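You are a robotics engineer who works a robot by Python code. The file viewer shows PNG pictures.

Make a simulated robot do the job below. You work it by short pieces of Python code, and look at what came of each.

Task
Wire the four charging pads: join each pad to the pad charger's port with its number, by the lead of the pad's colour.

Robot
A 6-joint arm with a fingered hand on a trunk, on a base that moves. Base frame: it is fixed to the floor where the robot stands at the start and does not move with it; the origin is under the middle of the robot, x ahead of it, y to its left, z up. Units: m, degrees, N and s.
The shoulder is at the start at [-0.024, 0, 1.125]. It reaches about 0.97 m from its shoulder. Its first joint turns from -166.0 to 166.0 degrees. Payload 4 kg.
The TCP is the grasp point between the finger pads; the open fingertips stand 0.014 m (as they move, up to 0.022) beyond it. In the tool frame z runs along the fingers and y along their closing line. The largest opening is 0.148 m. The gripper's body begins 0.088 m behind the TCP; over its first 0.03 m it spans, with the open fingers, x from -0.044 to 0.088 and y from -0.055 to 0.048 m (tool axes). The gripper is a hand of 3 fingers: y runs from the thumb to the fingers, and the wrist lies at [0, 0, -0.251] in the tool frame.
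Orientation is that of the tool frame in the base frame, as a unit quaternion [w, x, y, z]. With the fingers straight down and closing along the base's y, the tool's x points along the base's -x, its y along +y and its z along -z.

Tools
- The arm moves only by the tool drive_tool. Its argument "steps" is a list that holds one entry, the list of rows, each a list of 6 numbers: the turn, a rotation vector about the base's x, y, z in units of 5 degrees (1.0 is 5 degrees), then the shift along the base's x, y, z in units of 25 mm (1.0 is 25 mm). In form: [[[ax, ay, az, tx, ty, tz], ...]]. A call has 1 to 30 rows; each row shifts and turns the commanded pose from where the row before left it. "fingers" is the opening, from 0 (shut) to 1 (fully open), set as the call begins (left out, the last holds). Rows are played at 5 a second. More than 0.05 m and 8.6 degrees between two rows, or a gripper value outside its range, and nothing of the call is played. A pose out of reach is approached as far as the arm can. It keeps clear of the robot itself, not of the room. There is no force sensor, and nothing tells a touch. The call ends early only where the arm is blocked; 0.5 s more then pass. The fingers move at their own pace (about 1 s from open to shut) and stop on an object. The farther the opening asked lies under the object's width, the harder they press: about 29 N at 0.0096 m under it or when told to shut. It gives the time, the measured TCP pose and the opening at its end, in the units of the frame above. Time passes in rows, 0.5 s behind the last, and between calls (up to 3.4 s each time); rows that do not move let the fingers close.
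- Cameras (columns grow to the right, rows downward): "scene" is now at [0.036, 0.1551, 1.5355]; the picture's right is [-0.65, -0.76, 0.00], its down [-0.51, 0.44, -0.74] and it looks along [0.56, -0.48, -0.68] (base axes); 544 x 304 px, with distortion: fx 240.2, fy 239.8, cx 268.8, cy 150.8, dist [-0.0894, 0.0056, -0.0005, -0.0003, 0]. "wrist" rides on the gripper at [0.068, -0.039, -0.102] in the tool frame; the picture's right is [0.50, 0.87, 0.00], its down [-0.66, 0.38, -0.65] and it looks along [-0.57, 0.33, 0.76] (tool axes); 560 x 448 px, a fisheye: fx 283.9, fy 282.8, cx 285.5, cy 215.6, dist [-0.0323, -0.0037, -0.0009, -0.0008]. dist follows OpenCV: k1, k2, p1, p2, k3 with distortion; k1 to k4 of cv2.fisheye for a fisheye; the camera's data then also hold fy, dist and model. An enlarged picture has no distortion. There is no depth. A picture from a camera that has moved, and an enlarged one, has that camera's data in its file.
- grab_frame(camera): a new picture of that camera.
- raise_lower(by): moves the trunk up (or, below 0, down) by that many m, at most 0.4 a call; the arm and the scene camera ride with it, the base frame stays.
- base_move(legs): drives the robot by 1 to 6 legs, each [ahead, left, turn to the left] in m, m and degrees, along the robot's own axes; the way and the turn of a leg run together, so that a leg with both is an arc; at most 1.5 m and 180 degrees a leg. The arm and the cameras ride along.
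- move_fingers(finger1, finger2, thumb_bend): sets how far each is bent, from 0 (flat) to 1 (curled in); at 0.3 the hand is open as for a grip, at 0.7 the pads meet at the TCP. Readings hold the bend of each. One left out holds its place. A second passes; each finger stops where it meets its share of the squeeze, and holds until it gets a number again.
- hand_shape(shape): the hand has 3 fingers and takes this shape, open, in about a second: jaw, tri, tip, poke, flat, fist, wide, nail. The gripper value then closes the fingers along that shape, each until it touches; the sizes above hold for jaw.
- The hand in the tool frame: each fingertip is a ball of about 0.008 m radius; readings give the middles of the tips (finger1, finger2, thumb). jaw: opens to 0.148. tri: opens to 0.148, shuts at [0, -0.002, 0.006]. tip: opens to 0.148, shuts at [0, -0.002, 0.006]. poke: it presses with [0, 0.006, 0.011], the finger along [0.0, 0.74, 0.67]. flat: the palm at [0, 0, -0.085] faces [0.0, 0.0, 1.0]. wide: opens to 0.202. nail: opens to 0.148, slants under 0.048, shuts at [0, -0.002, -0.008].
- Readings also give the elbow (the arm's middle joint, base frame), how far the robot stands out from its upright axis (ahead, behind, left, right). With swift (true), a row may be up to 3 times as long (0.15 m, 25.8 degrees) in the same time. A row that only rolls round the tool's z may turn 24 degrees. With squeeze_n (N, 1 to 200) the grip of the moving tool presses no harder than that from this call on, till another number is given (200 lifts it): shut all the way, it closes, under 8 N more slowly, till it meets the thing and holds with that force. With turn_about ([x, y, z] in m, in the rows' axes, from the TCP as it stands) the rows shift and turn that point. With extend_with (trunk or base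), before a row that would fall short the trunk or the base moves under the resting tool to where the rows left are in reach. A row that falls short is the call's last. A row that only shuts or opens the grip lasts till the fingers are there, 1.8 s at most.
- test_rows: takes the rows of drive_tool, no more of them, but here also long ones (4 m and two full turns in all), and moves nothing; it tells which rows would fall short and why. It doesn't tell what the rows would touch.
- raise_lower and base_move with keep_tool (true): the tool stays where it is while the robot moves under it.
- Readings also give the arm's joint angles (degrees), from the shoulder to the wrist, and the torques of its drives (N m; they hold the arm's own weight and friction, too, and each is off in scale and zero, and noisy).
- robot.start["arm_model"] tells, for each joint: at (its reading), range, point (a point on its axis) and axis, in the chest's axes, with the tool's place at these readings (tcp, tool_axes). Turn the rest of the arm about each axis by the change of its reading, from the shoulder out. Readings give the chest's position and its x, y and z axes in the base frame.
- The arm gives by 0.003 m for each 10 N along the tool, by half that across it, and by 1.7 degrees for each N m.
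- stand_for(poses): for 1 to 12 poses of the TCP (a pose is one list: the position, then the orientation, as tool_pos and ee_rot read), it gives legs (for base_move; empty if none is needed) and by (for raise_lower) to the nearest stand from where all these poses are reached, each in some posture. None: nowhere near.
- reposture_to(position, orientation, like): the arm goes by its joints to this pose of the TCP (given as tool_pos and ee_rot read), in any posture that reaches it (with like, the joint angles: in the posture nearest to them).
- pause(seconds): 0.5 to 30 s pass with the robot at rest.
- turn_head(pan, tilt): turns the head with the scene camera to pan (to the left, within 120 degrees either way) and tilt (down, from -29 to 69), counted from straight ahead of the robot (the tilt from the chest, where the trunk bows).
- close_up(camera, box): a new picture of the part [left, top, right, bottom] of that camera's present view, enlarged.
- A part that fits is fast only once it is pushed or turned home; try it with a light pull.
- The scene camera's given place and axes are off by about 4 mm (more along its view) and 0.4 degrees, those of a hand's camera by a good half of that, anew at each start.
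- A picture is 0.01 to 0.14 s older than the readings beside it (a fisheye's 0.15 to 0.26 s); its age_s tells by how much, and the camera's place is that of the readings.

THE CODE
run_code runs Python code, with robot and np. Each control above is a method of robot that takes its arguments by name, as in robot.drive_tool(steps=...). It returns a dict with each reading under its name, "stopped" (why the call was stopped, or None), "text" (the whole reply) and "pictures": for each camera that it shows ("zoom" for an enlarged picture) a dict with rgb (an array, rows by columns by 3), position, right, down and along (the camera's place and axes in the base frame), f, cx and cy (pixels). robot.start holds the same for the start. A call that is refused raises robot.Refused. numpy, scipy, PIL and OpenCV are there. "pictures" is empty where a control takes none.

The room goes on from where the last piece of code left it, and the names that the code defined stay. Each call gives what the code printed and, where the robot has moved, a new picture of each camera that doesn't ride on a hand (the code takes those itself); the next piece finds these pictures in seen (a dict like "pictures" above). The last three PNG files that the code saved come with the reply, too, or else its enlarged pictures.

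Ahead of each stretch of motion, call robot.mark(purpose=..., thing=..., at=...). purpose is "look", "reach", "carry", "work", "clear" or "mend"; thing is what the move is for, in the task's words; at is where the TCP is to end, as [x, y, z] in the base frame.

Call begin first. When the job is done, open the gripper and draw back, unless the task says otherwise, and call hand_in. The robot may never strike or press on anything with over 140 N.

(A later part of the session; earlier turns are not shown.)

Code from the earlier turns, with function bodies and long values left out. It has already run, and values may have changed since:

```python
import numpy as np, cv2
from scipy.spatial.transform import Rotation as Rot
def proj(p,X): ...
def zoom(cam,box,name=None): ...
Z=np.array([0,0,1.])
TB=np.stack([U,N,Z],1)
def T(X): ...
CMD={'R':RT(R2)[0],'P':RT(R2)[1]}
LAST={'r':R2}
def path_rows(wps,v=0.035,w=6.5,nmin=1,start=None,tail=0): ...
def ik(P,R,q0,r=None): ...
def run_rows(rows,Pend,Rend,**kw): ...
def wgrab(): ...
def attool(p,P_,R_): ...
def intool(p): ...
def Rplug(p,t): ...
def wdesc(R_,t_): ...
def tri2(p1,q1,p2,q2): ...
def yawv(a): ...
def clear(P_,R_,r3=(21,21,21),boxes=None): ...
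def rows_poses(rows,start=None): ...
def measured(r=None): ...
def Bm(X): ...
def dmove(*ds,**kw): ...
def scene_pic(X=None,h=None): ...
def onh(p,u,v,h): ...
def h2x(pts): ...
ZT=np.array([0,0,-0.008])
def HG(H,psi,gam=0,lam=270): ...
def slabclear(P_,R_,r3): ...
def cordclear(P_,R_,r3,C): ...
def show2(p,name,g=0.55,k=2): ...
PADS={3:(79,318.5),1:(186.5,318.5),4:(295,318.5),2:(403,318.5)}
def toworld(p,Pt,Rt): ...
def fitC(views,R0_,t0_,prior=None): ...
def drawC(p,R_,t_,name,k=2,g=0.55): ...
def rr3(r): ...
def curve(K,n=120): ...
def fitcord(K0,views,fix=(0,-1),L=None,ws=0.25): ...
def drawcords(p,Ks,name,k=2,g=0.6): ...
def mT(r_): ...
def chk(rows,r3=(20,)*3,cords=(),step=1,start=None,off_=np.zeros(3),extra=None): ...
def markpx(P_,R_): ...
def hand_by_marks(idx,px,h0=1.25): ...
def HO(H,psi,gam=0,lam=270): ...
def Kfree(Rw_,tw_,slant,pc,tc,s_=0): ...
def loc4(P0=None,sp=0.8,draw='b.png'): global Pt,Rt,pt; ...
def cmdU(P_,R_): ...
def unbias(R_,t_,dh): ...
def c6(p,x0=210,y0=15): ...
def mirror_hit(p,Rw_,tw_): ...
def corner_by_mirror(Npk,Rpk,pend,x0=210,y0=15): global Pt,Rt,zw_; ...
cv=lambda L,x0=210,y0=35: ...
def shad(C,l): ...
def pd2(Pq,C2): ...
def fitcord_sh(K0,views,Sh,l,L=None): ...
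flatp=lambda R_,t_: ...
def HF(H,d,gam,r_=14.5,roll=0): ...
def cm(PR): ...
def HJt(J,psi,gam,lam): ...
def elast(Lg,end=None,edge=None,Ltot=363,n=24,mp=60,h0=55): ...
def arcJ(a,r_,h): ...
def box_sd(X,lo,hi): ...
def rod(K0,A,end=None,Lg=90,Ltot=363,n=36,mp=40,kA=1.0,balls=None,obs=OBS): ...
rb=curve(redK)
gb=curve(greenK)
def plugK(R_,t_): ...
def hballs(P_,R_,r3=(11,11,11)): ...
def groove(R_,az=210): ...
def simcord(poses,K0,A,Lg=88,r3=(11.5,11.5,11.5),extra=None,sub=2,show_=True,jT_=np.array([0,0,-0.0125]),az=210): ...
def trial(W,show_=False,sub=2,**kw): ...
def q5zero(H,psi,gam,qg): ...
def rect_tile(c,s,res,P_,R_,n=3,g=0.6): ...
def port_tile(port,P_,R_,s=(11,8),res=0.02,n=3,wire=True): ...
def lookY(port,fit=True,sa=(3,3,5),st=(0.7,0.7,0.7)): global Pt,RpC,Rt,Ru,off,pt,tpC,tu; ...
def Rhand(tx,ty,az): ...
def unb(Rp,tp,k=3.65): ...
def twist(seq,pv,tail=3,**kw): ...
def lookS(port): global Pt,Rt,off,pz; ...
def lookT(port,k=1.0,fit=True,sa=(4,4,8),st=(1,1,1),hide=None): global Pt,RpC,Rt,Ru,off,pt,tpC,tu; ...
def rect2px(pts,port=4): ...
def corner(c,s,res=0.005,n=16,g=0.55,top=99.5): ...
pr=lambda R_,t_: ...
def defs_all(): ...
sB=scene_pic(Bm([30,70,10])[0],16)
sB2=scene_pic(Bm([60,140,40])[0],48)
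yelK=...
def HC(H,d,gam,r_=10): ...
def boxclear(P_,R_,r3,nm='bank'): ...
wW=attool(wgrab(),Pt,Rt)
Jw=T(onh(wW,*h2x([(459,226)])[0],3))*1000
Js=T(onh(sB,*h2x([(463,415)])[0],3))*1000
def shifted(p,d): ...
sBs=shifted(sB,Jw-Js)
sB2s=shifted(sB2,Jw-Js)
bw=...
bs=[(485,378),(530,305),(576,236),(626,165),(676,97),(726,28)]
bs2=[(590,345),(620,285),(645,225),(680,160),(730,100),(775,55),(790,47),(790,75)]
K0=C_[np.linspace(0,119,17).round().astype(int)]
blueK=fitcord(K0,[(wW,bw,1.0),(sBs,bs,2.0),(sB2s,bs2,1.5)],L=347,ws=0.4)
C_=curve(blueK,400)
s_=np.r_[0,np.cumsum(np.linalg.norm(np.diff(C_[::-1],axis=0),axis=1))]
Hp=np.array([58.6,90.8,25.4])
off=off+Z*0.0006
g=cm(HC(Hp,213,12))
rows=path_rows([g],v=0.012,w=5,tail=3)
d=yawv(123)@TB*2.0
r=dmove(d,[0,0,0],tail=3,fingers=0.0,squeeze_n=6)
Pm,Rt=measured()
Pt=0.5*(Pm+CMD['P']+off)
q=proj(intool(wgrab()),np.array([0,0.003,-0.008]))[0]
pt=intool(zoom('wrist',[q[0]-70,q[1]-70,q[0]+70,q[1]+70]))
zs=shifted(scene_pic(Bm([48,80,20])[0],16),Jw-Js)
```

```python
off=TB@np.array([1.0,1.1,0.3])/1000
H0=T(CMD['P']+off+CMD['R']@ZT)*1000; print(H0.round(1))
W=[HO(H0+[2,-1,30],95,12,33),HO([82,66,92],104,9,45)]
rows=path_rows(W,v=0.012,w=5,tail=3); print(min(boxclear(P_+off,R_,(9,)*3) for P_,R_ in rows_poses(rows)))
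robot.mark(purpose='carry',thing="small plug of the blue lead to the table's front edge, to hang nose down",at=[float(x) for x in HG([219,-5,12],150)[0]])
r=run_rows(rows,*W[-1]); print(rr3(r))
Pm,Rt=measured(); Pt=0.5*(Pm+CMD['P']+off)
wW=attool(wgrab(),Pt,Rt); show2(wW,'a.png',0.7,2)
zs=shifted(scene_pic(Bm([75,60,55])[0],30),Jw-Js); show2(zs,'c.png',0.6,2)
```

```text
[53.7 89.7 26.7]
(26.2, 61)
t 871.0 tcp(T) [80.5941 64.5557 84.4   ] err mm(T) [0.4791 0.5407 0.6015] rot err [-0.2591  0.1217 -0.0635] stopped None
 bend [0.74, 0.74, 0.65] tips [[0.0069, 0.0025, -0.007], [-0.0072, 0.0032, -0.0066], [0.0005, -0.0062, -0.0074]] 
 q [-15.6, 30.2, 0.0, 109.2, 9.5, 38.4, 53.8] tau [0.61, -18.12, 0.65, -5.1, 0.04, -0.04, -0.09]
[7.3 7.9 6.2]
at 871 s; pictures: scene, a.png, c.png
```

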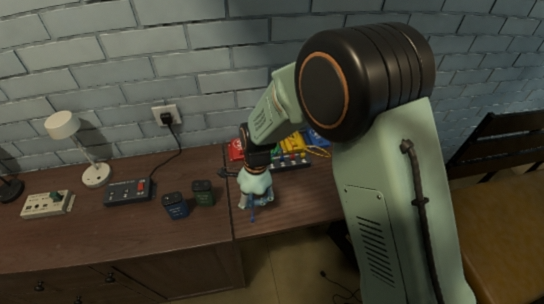

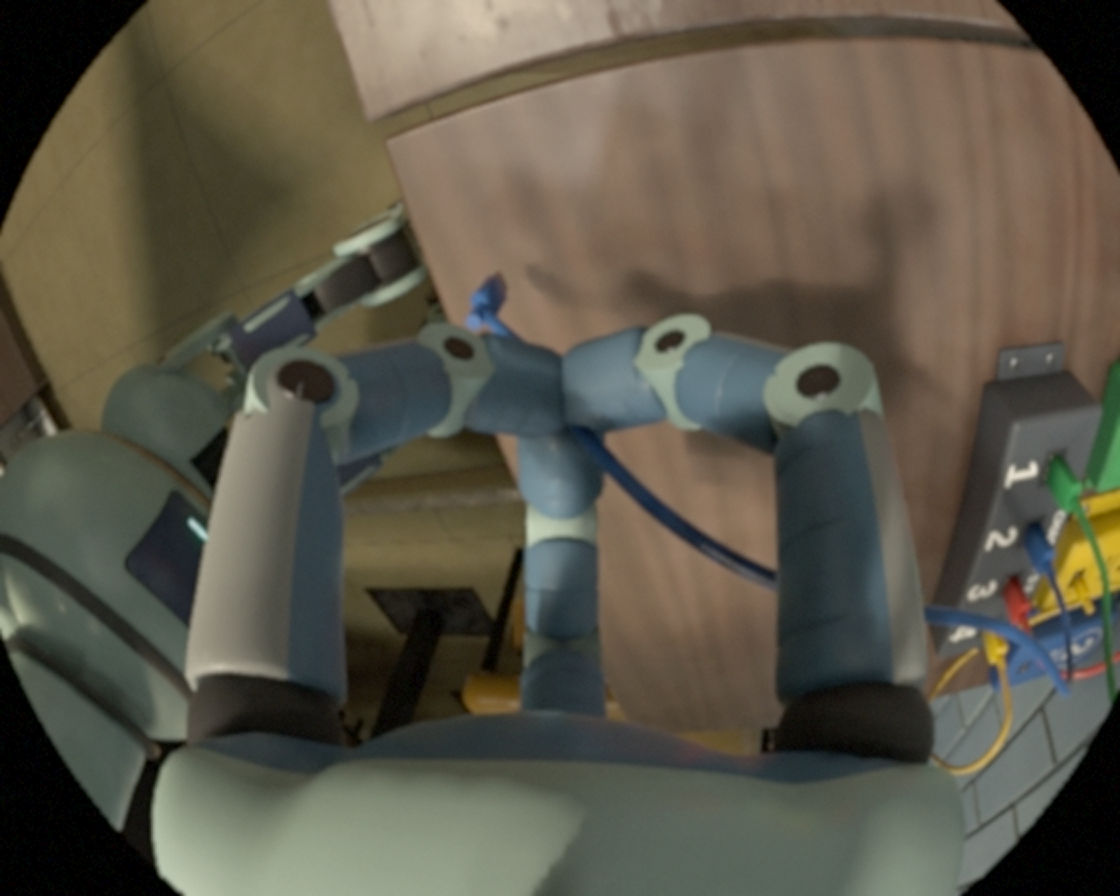

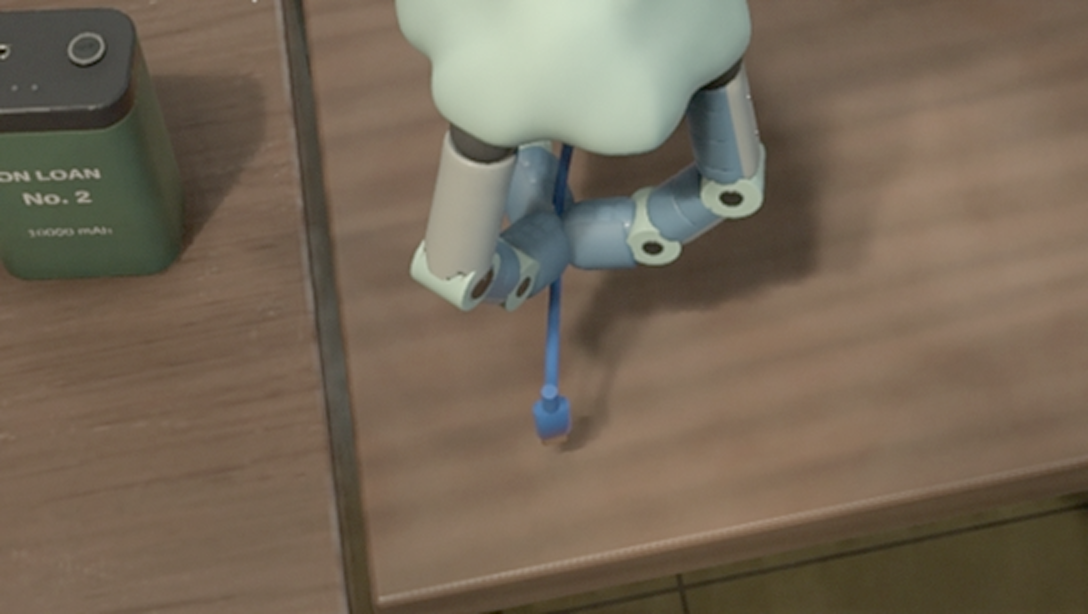

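```python
z1=attool(zoom('wrist',[220,128,268,176]),Pt,Rt); show2(z1,'a.png',0.6,2)
Xj,e=tri2(wW,h2x([(484,312)])[0],zs,h2x([(550,405)])[0]); print(T(Xj)*1000,e,(Rt.T@(Xj-Pt)*1000).round(1))
zs2_=shifted(scene_pic(Xj-Z*0.008,7),Jw-Js); show2(zs2_,'c.png',0.6,2)
```

```text
[74.7979 32.408  37.6683] [0.0, 0.0] [-18.9 -19.   50.4]
at 871 s; pictures: a.png, c.png
```

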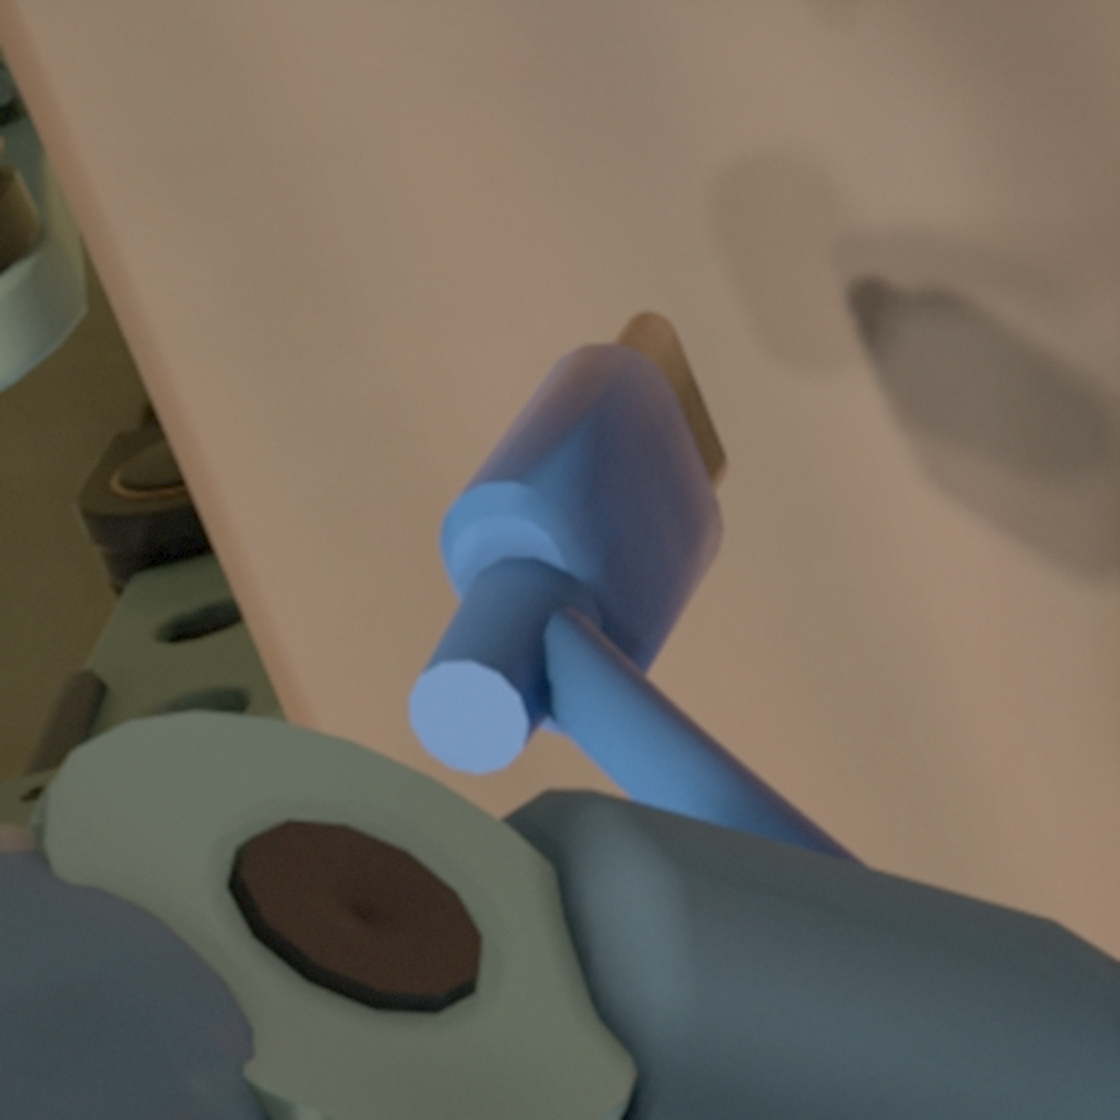

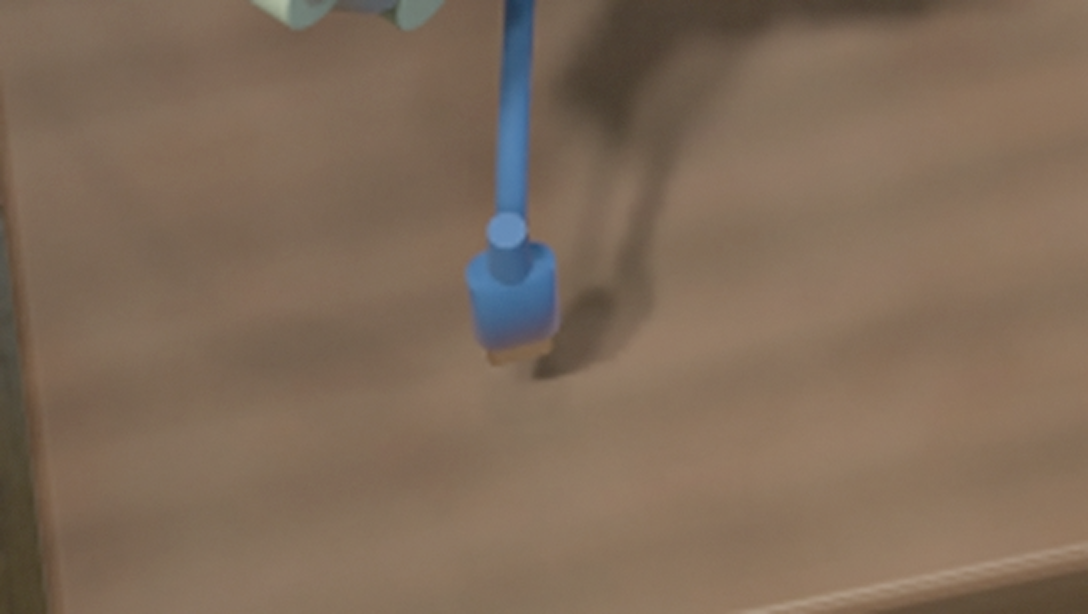

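```python
jB=Rt.T@(Xj-Z*0.003-Pt)
W=[HO([140,24,95],122,7,65),HO([200,-3,82],138,5,85),HO([216,-8,45],144,4,90),HO([217,-6,14],145,4,90)]
rows=path_rows(W,v=0.02,w=6,tail=3); chk(rows,(8,)*3,[],off_=off,extra=lambda P_,R_:((T(P_+R_@jB)*1000).round(0),slabclear(P_,R_,(19,)*3)))
r=run_rows(rows,*W[-1]); print(rr3(r))
Pm,Rt=measured(); Pt=0.5*(Pm+CMD['P']+off)
wW=attool(wgrab(),Pt,Rt); show2(wW,'a.png',0.7,2)
zs=shifted(scene_pic(Bm([225,-10,-10])[0],30),Jw-Js); show2(zs,'c.png',0.6,2)
```

```text
[88. 62. 92.] {'table': 83.1} [] [-15.  29.   0. 111.   9.  37.  52.] (array([82., 29., 35.]), (82.2, 0))
[101.  52.  93.] {'table': 83.8} [] [-14.  28.   0. 113.   8.  36.  48.] (array([98., 19., 35.]), (83.0, 0))
[115.  42.  94.] {'table': 84.6} [] [-13.  27.   0. 116.   7.  36.  43.] (array([116.,   9.,  36.]), (83.8, 0))
[130.  31.  94.] {'table': 85.2} [] [-12.  25.   0. 118.   6.  34.  38.] (array([133.,  -1.,  36.]), (84.5, 0))
[146.  22.  93.] {'table': 84.2} [] [-11.  24.   0. 121.   4.  33.  34.] (array([151., -10.,  35.]), (83.5, 0))
[162.  14.  90.] {'table': 81.2} [] [ -9.  24.   0. 123.   3.  31.  28.] (array([170., -16.,  31.]), (80.6, 0))
[178.   7.  87.] {'table': 77.7} [] [ -8.  23.   0. 125.   2.  30.  24.] (array([189., -22.,  28.]), (77.1, 0))
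[193.   0.  82.] {'table': 72.8} [] [ -6.  23.   0. 127.   1.  27.  19.] (array([207., -28.,  23.]), (72.2, 0))
[204.  -4.  71.] {'table': 61.8} [] [ -5.  24.   0. 128.   0.  25.  15.] (array([219., -31.,  11.]), (61.3, 0))
[212.  -7.  55.] {'table': 45.6} [] [ -4.  26.   0. 129.  -0.  21.  11.] (array([228., -32.,  -5.]), (45.1, 0))
[216.  -7.  37.] {'table': 28.2} [] [ -3.  29.   0. 129.  -1.  19.   9.] (array([233., -32., -23.]), (27.8, 0))
[217.  -6.  21.] {'table': 12.4} [] [ -3.  32.   0. 128.  -1.  16.   9.] (array([234., -31., -39.]), (11.9, 0))
[217.  -6.  14.] {'table': 5.1} [] [ -3.  33.   0. 128.  -1.  16.   8.] (array([234., -30., -46.]), (4.6, 0))
rows 16 bad 0
t 874.3 tcp(T) [216.9466  -5.5416   7.    ] err mm(T) [0.9466 2.1165 1.2805] rot err [-0.4584 -0.2278 -0.103 ] stopped None
 bend [0.74, 0.74, 0.65] tips [[0.0069, 0.0025, -0.007], [-0.0072, 0.0032, -0.0066], [0.0005, -0.0062, -0.0074]] 
 q [-3.1, 32.7, 0.0, 127.6, -1.5, 16.5, 9.4] tau [1.12, -17.37, 0.55, -2.09, -0.03, -0.14, -0.06]
[7.3 7.9 6.2]
at 874 s; pictures: scene, a.png, c.png
```

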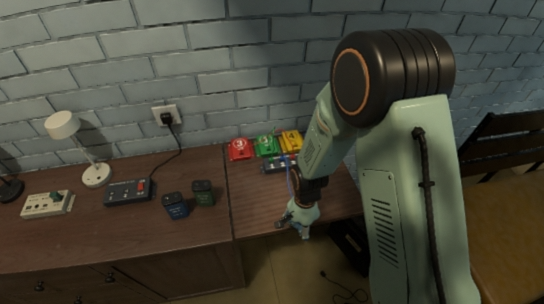

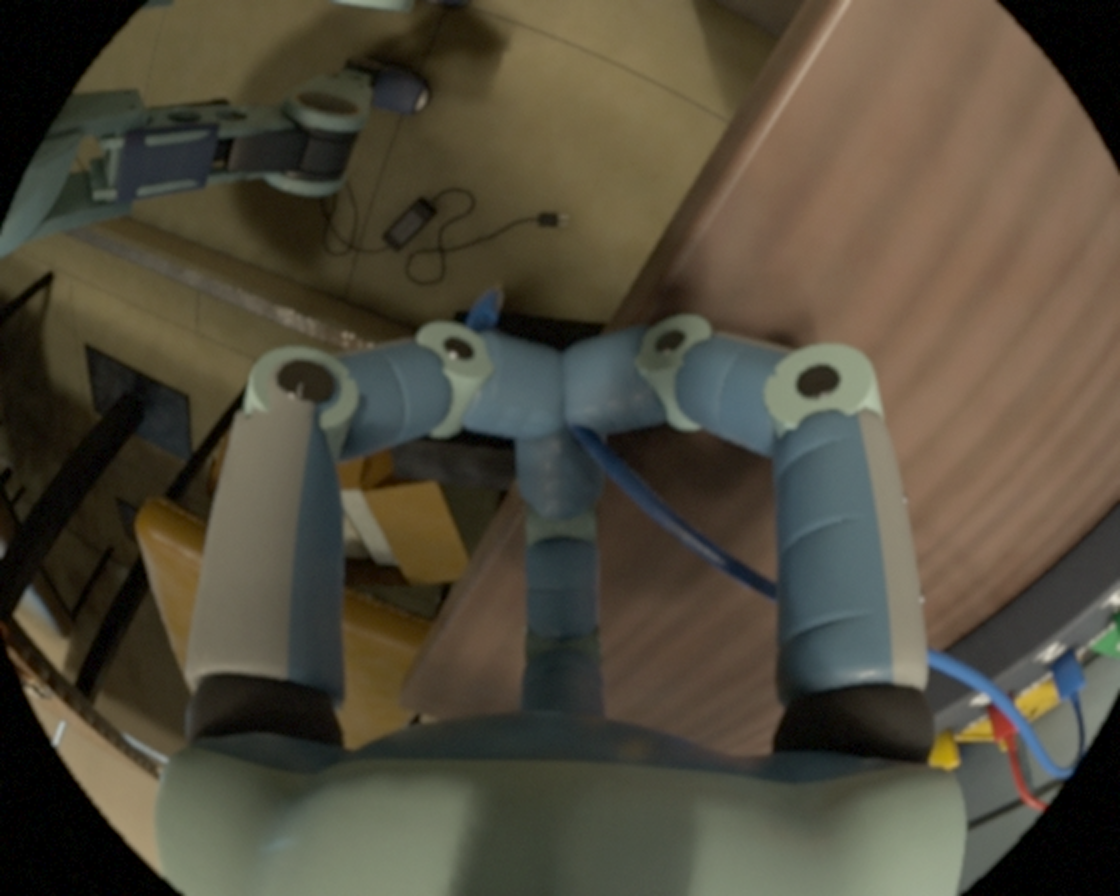

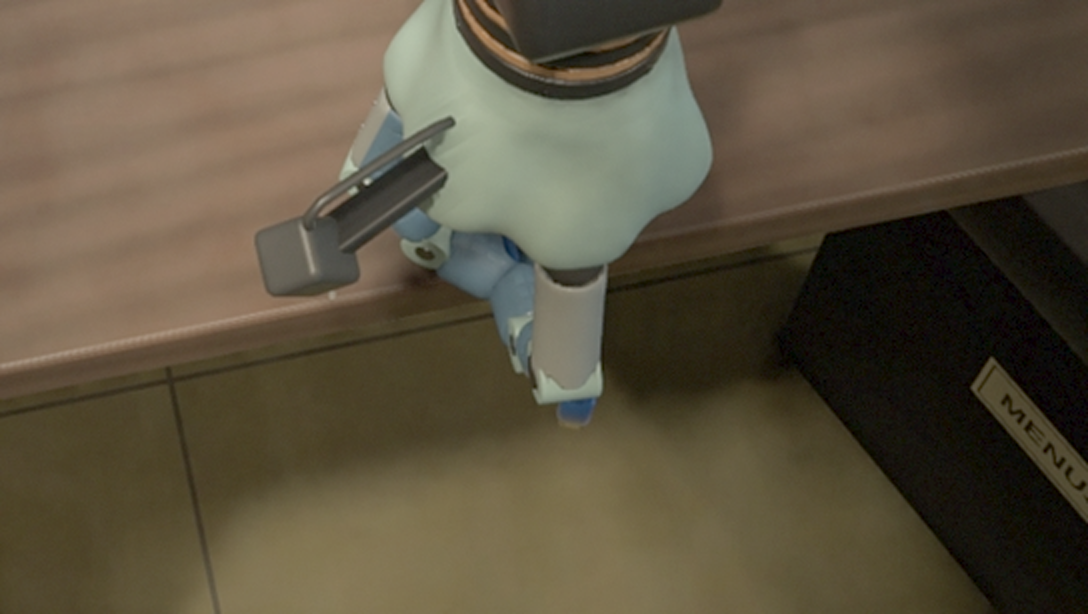

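```python
g=HO([219,-40,12],149,2,90)
rows=[[0.]*6]*3+path_rows([HO([218,-16,18],146,4,90),g],v=0.01,w=5,tail=3); chk(rows,(20,)*3,[],off_=off,extra=lambda P_,R_:slabclear(P_,R_,(20,)*3))
robot.mark(purpose='reach',thing="small plug of the blue lead, hanging nose down",at=[float(x) for x in HG([219,-45,-40],150)[0]])
r=run_rows(rows,*g,fingers=0.17,squeeze_n=200)
Pm,Rt=measured(); Pt=0.5*(Pm+CMD['P']+off)
wW=attool(wgrab(),Pt,Rt); show2(wW,'a.png',0.6,2)
z1=attool(zoom('wrist',[235,110,335,210]),Pt,Rt); show2(z1,'b.png',0.5,2)
zs=shifted(scene_pic(Bm([222,-30,-25])[0],30),Jw-Js); show2(zs,'c.png',0.6,2)
```

```text
[217.  -9.  15.] {'table': 5.8} [] [ -3.  32.   0. 129.  -1.  15.   8.] (5.8, 0)
[218. -15.  16.] {'table': 7.1} [] [ -3.  32.   0. 130.  -1.  14.   8.] (8.2, 0)
[218. -23.  16.] {'table': 7.0} [] [ -3.  31.   0. 132.  -1.  13.   7.] (11.7, 0)
[219. -30.  14.] {'table': 5.3} [] [ -3.  31.   0. 133.  -1.  11.   6.] (13.3, 5)
[219. -37.  13.] {'table': 3.7} [] [ -3.  31.   0. 135.  -2.   9.   6.] (15.7, 5)
[219. -40.  12.] {'table': 3.0} [] [ -3.  31.   0. 136.  -2.   8.   6.] (17.3, 5)
rows 12 bad 0
t 877.5 tcp(T) [219.0108 -39.3137   4.2   ] err mm(T) [1.0108 2.0655 0.4951] rot err [-0.2235  0.0855 -0.6463] stopped None
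 bend [0.68, 0.68, 0.57] tips [[0.0182, 0.0114, -0.0078], [-0.0181, 0.0105, -0.0086], [-0.0003, -0.0192, -0.0076]] 
 q [-2.8, 31.1, 0.0, 135.1, -1.1, 8.5, 5.3] tau [1.08, -15.6, 0.55, -1.66, -0.02, -0.11, -0.15]
at 878 s; pictures: scene, a.png, b.png, c.png
```

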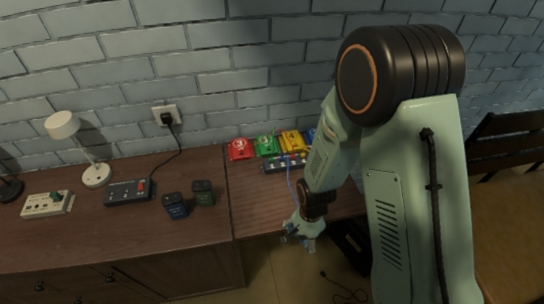

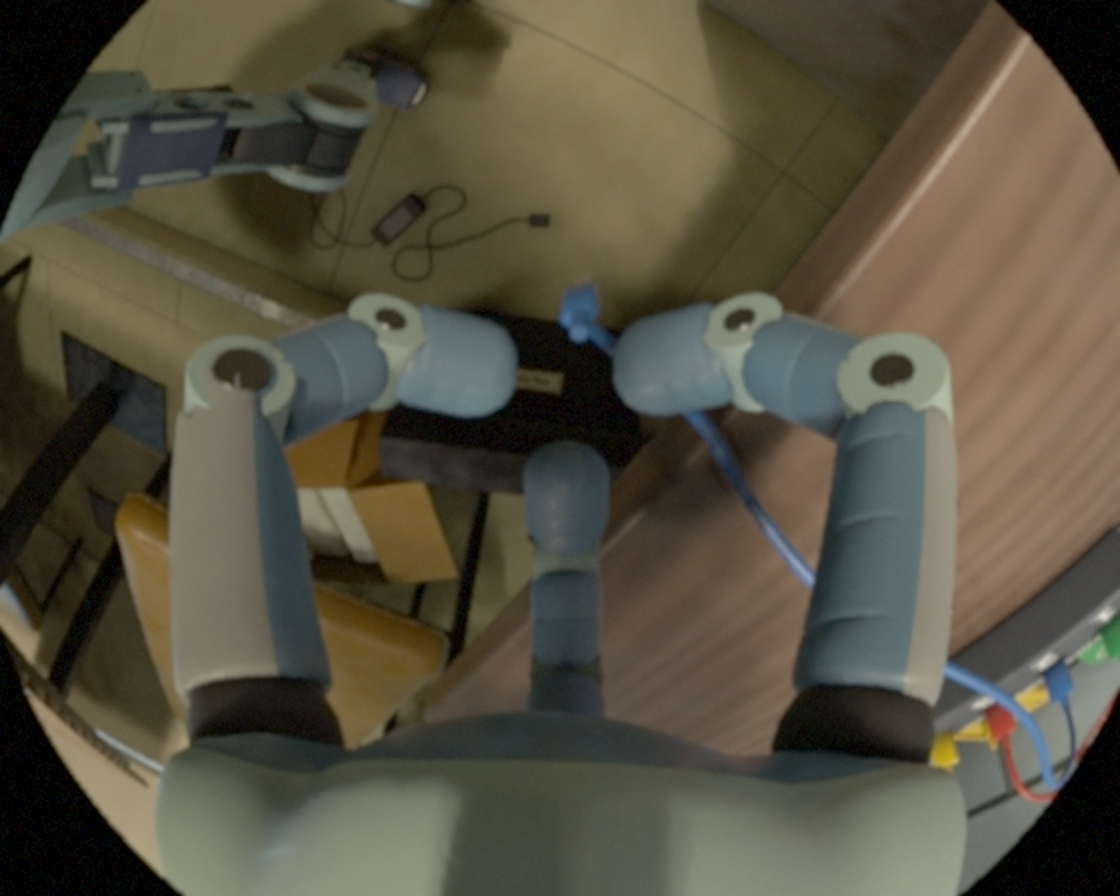

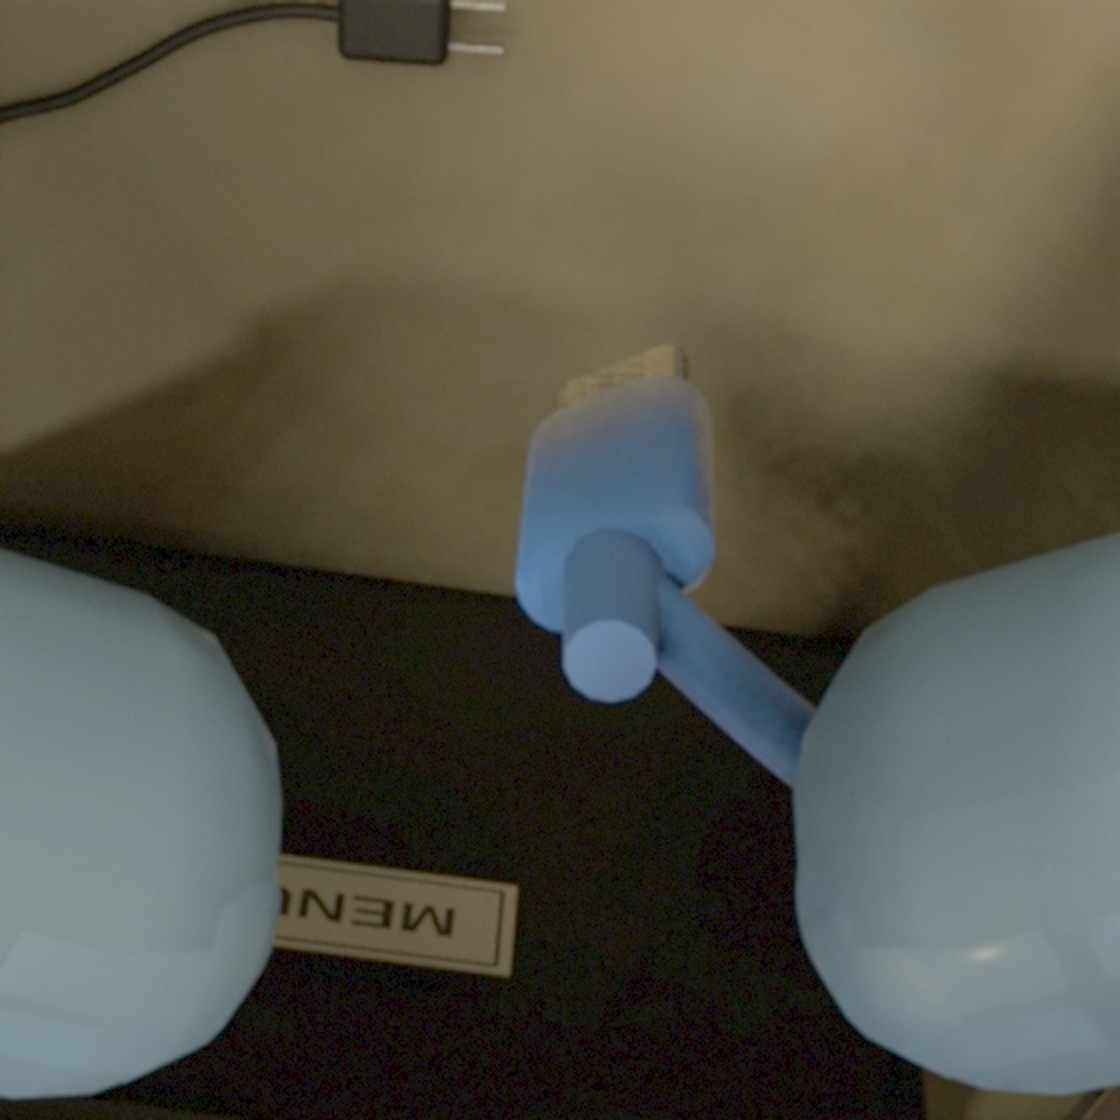

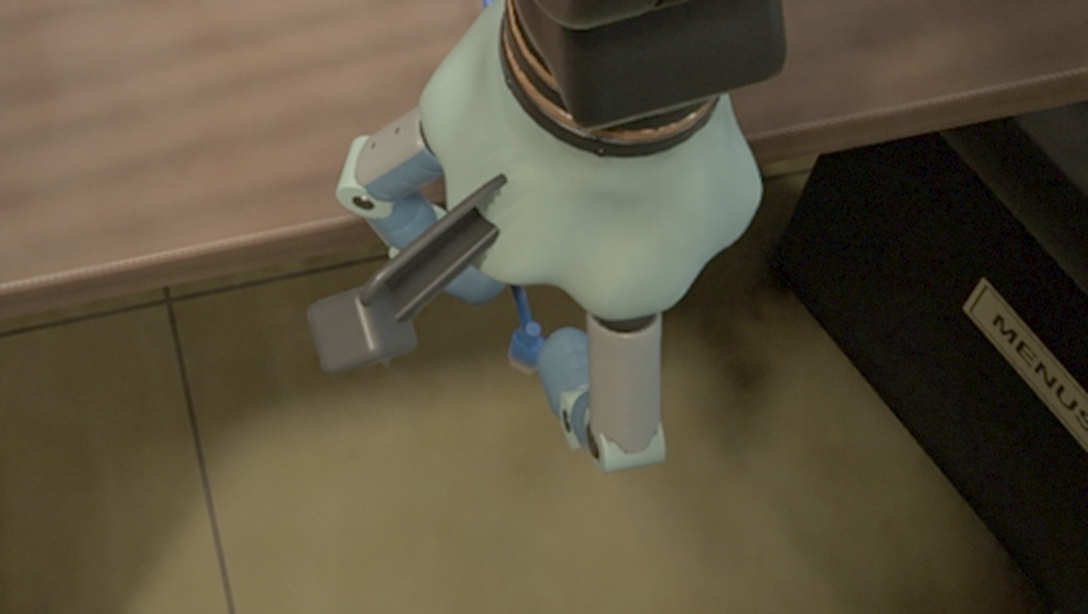

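```python
ob={'body':[(516,580),(523,490),(530,438),(560,407),(620,385),(670,375),(700,392),(712,425),(714,550),(700,580),(686,590),(555,632),(526,615)],'shell':[(560,395),(575,380),(620,361),(665,344),(684,350)],'rel':[(564,570),(562,640),(662,580),(659,645)],'end':[(561,660),(576,629),(610,619),(645,631),(657,662),(642,692),(610,702),(575,691)]}
res=[]
for yw in (200,240,280):
    R0=Rplug(-Z,yawv(yw)); t0=Bm([219,-35,-65])[0]
    R1,t1,s=fitC([(z1,ob,2.0)],R0,t0,lambda R_,t_:list(np.degrees((R_[:,2]@TB)[:2])/0.5)); print(wdesc(R1,t1),s.sd.round(2),round(s.cost,1),'joint',(T(t1-R1[:,2]*0.0245)*1000).round(1)); res.append((s.cost,R1,t1))
_,Rw_,tw_=min(res,key=lambda x:x[0]); drawC(z1,Rw_,tw_,'a.png')
zs=scene_pic(tw_+Z*0.02,7); drawC(zs,Rw_,tw_,'c.png');
```

```text
tip [219.05 -37.24 -57.6 ] axis [ 0.005  0.002 -1.   ] (yaw 19.3) top [-0.596 -0.803 -0.004] [0.16 0.69 1.53 0.42 0.29 2.08] 2.6 joint [218.9 -37.3 -33.1]
tip [219.05 -37.24 -57.6 ] axis [ 0.005  0.002 -1.   ] (yaw 19.3) top [-0.596 -0.803 -0.004] [0.16 0.69 1.53 0.42 0.27 2.08] 2.6 joint [218.9 -37.3 -33.1]
tip [219.05 -37.24 -57.6 ] axis [ 0.005  0.002 -1.   ] (yaw 19.3) top [-0.596 -0.803 -0.004] [0.16 0.69 1.53 0.41 0.31 2.08] 2.6 joint [218.9 -37.3 -33.1]
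at 878 s; pictures: a.png, c.png
```

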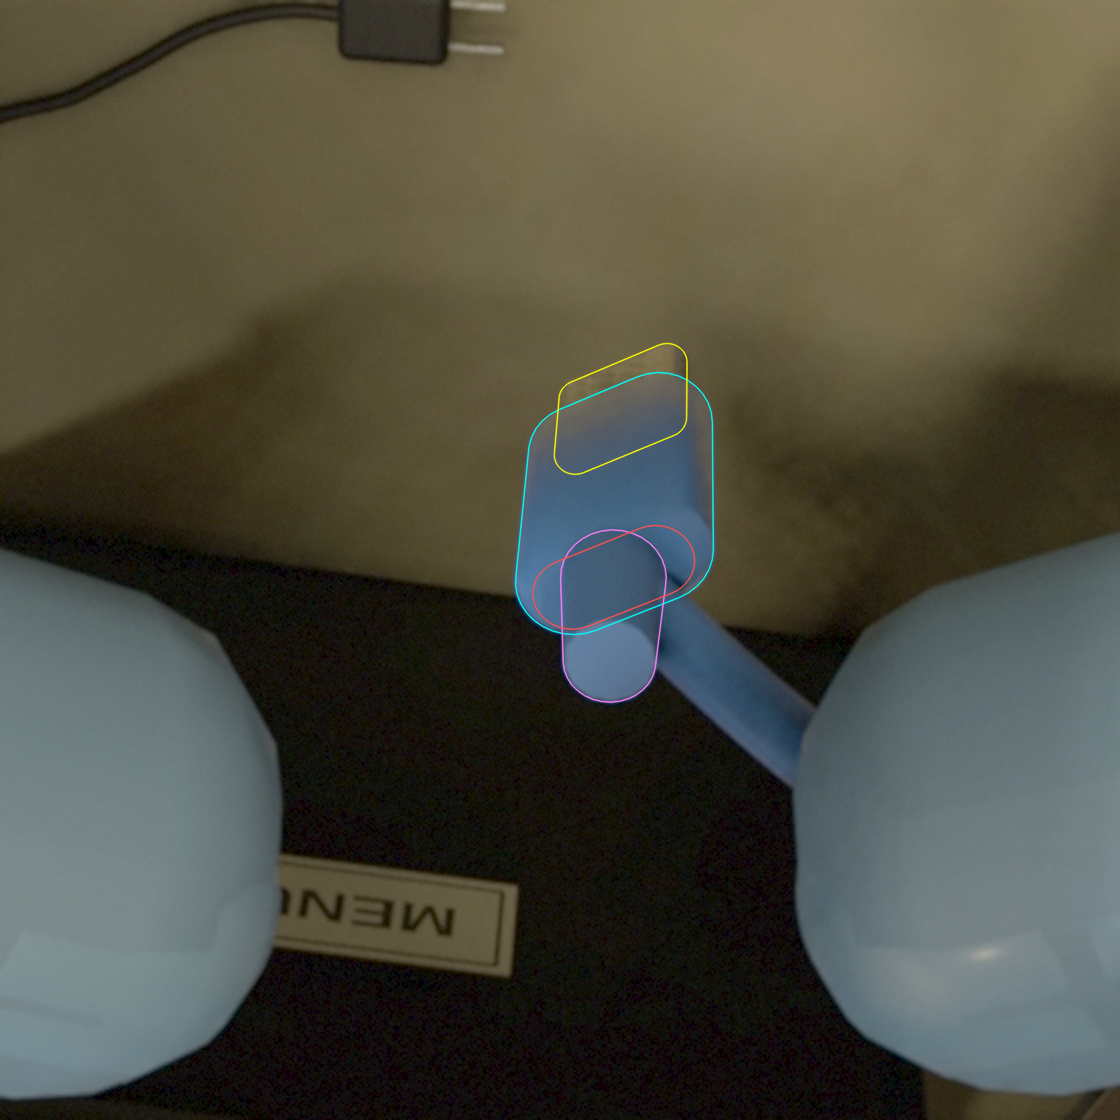

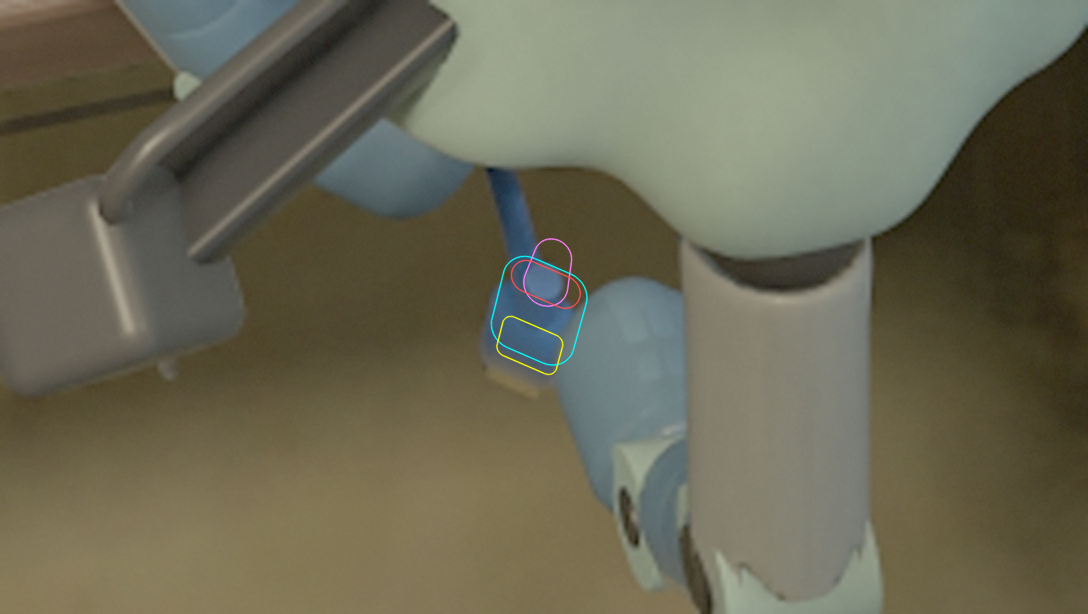

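```python
Hc=T(tw_-Rw_[:,2]*0.0208)*1000+[0.8,-1.2,0]; print(Hc.round(1))
qn=np.array(LAST['r']['joint angles'])
for psi in (150,155,160,165):
    out=[]
    for lam in (255,270,285):
        for gam in range(0,34,1):
            g=HG(Hc,psi,gam,lam); c=slabclear(*g,(17.8,)*3)
            if c[0]>=2: break
        q,e=ik(*g,np.r_[qn[:4],0,-20,5]); out.append((lam,gam,c,q[3:].round(0).tolist()))
    print(psi,out)
u2,n2=PADS[2]; AB=[219.5,246.3,55]
for psi in (180,200,210,220):
    g=HG([u2,n2,36],psi); q,e=ik(*g,np.r_[18,68,0,38,0,68,150-psi]); print(psi,q,e,clear(*g,(11,)*3),cordclear(*g,(11,)*3,curve(yelK)))
yb=curve(yelK); cb=np.vstack([rb[::2],gb[::2],yb[::2]]); cb=np.c_[cb,np.full(len(cb),2.5)]
blueH,e=rod([AB,[219.5,230,100],[219.5,150,90],[219,0,5],[219,-37,-33]],AB,np.array([219,-37.3,-33.1]),88,355)
W=[HG([219,-40,0],158,8,270),HG([226,10,70],155,0),HG([262,110,170],160,0),HG([315,215,225],175,0),HG([380,300,190],195,0),HG([u2,n2,90],208,0),HG([u2,n2,46],210,0)]
st=HG(Hc,158,12,270); rows=path_rows(W,v=0.035,w=8,start=st); P_,R_=st; ps=[]
for row in rows:
    R_=Rot.from_rotvec(np.radians(np.array(row[:3])*5)).as_matrix()@R_; P_=P_+np.array(row[3:])*0.025; ps.append((P_,R_))
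sims=simcord(ps,blueH,AB,extra=cb,az=90); print(sims[-1][::3].round(0).astype(int).tolist())
X,e=rod(sims[-1],AB,np.array([u2,n2,39.6]),88,355,balls=cb); print(X[::3].round(0).astype(int).tolist())
```

```text
[219.7 -38.5 -36.8]
150 [(255, 7, (2.4, 12), [139.0, 13.0, -13.0, -8.0]), (270, 6, (2.3, 12), [138.0, 3.0, -12.0, -1.0]), (285, 7, (2.4, 31), [139.0, -6.0, -13.0, 8.0])]
155 [(255, 10, (2.8, 31), [141.0, 13.0, -18.0, -13.0]), (270, 10, (2.0, 31), [141.0, 3.0, -19.0, -5.0]), (285, 12, (2.2, 31), [142.0, -8.0, -22.0, 3.0])]
160 [(255, 12, (2.0, 31), [142.0, 13.0, -22.0, -18.0]), (270, 14, (2.6, 31), [143.0, 2.0, -26.0, -10.0]), (285, 16, (2.0, 31), [144.0, -9.0, -29.0, -2.0])]
165 [(255, 15, (2.6, 28), [143.0, 14.0, -27.0, -22.0]), (270, 16, (2.3, 31), [144.0, 2.0, -30.0, -14.0]), (285, 20, (2.7, 31), [146.0, -10.0, -37.0, -8.0])]
180 [ 13.6  69.3   0.   35.7   1.9  67.7 -44.4] 0.0 {'pad2': (4.8, 0), 'table': 27.4} (22.8, 62)
200 [ 13.6  69.3   0.   35.7   1.9  67.7 -64.4] 0.0 {'pad2': (4.8, 0), 'table': 27.4} (30.7, 62)
210 [ 13.6  69.3   0.   35.7   1.9  67.7 -74.4] 0.0 {'pad2': (4.8, 0), 'table': 27.4} (33.4, 5)
220 [ 13.6  69.3   0.   35.7   1.9  67.7 -84.4] 0.0 {'pad2': (4.8, 0), 'table': 27.4} (33.4, 5)
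[219. -40. -19.] bulge [246. 170.  99.] end az 109 el 17 kink 2 clear 7.3 22 E 3.1
[220. -34.   9.] bulge [262. 177.  90.] end az 94 el -3 kink 5 clear 12.3 18 E 3.6
[222. -17.  37.] bulge [286. 176.  79.] end az 94 el -3 kink 7 clear 11.9 18 E 4.3
[226.   3.  64.] bulge [303. 177.  69.] end az 94 el -3 kink 9 clear 11.6 18 E 5.1
[232.  25.  89.] bulge [313. 194.  74.] end az 94 el -3 kink 10 clear 9.2 115 E 5.8
[240.  48. 113.] bulge [322. 204.  75.] end az 94 el -3 kink 12 clear -0.1 184 E 6.6
[248.  71. 136.] bulge [327. 230.  92.] end az 94 el -3 kink 12 clear 1.5 112 E 7.3
[256.  94. 159.] bulge [321. 242. 173.] end az 128 el 35 kink 6 clear -0.0 26 E 7.8
[267. 119. 178.] bulge [313. 273. 180.] end az 123 el 31 kink 5 clear 2.1 22 E 8.2
[280. 146. 193.] bulge [297. 305. 181.] end az 116 el 24 kink 5 clear 3.9 22 E 8.5
[294. 173. 208.] bulge [277. 331. 177.] end az 108 el 15 kink 4 clear 7.2 22 E 8.6
[308. 200. 221.] bulge [258. 347. 172.] end az 100 el 6 kink 4 clear 10.8 19 E 8.7
[324. 227. 223.] bulge [247. 358. 162.] end az 95 el -1 kink 4 clear 12.5 18 E 8.6
[344. 252. 214.] bulge [253. 367. 155.] end az 94 el -3 kink 5 clear 12.9 18 E 8.2
[363. 278. 204.] bulge [255. 374. 144.] end az 94 el -3 kink 5 clear 13.0 18 E 7.9
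[379. 297. 186.] bulge [257. 379. 131.] end az 94 el -3 kink 5 clear 13.1 18 E 7.4
[388. 307. 158.] bulge [258. 381. 112.] end az 94 el -3 kink 6 clear 13.1 18 E 6.9
[396. 313. 126.] bulge [249. 378.  93.] end az 94 el -3 kink 6 clear 12.9 94 E 6.2
[402. 317.  93.] bulge [249. 377.  75.] end az 94 el -3 kink 5 clear 1.3 93 E 5.5
[403. 319.  64.] bulge [248. 375.  61.] end az 94 el -3 kink 5 clear 0.9 92 E 4.9
[403. 319.  50.] bulge [248. 374.  55.] end az 94 el -3 kink 4 clear 5.1 92 E 4.7
[[220, 246, 55], [217, 256, 82], [214, 281, 97], [213, 310, 98], [217, 337, 88], [229, 359, 72], [248, 374, 55], [274, 379, 41], [302, 376, 34], [330, 366, 35], [355, 352, 40], [379, 335, 46], [403, 319, 50]]
[[220, 246, 55], [219, 257, 82], [218, 282, 97], [220, 311, 98], [226, 338, 88], [238, 360, 72], [256, 375, 54], [280, 382, 39], [307, 381, 28], [335, 371, 23], [360, 356, 24], [383, 338, 30], [403, 319, 39]]
at 878 s; pictures: none, as the robot has not moved
```

```python
import time
import linecache
qn=np.array(LAST['r']['joint angles']); print(qn)
for lam in (260,263,266,269,272):
    g=HO(Hc,159,13,lam); q,e=ik(*g,np.r_[qn[:4],0,-20,5]); print(lam,q,slabclear(g[0]+off,g[1],(18.3,)*3),slabclear(g[0]+off,g[1],(19.5,)*3),slabclear(g[0]+off,g[1],(12,)*3))
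wW=attool(wgrab(),Pt,Rt); drawcords(wW,[blueH[::3]],'a.png',g=0.7)
zs=shifted(scene_pic(Bm([222,-30,-25])[0],30),Jw-Js); show2(zs,'c.png',0.6,2)
show2(robot.grab_frame(camera='scene')['pictures']['scene'],'b.png',0.7,2)
```

```text
[ -2.8  31.1   0.  135.1  -1.1   8.5   5.3]
260 [ -5.1  40.9   0.  142.8   9.8 -24.1 -13.6] (2.9, 31) (2.5, 31) (5.6, 31)
263 [ -4.6  40.9   0.  142.9   7.6 -24.2 -12. ] (2.7, 31) (2.2, 31) (5.4, 31)
266 [ -4.   40.9   0.  142.9   5.5 -24.4 -10.5] (2.4, 31) (1.9, 31) (5.3, 31)
269 [ -3.4  40.9   0.  143.    3.4 -24.4  -9.1] (2.1, 31) (1.6, 31) (5.0, 31)
272 [ -2.9  40.9   0.  143.    1.3 -24.5  -7.6] (1.8, 31) (1.2, 31) (4.8, 31)
at 878 s; pictures: a.png, c.png, b.png
```

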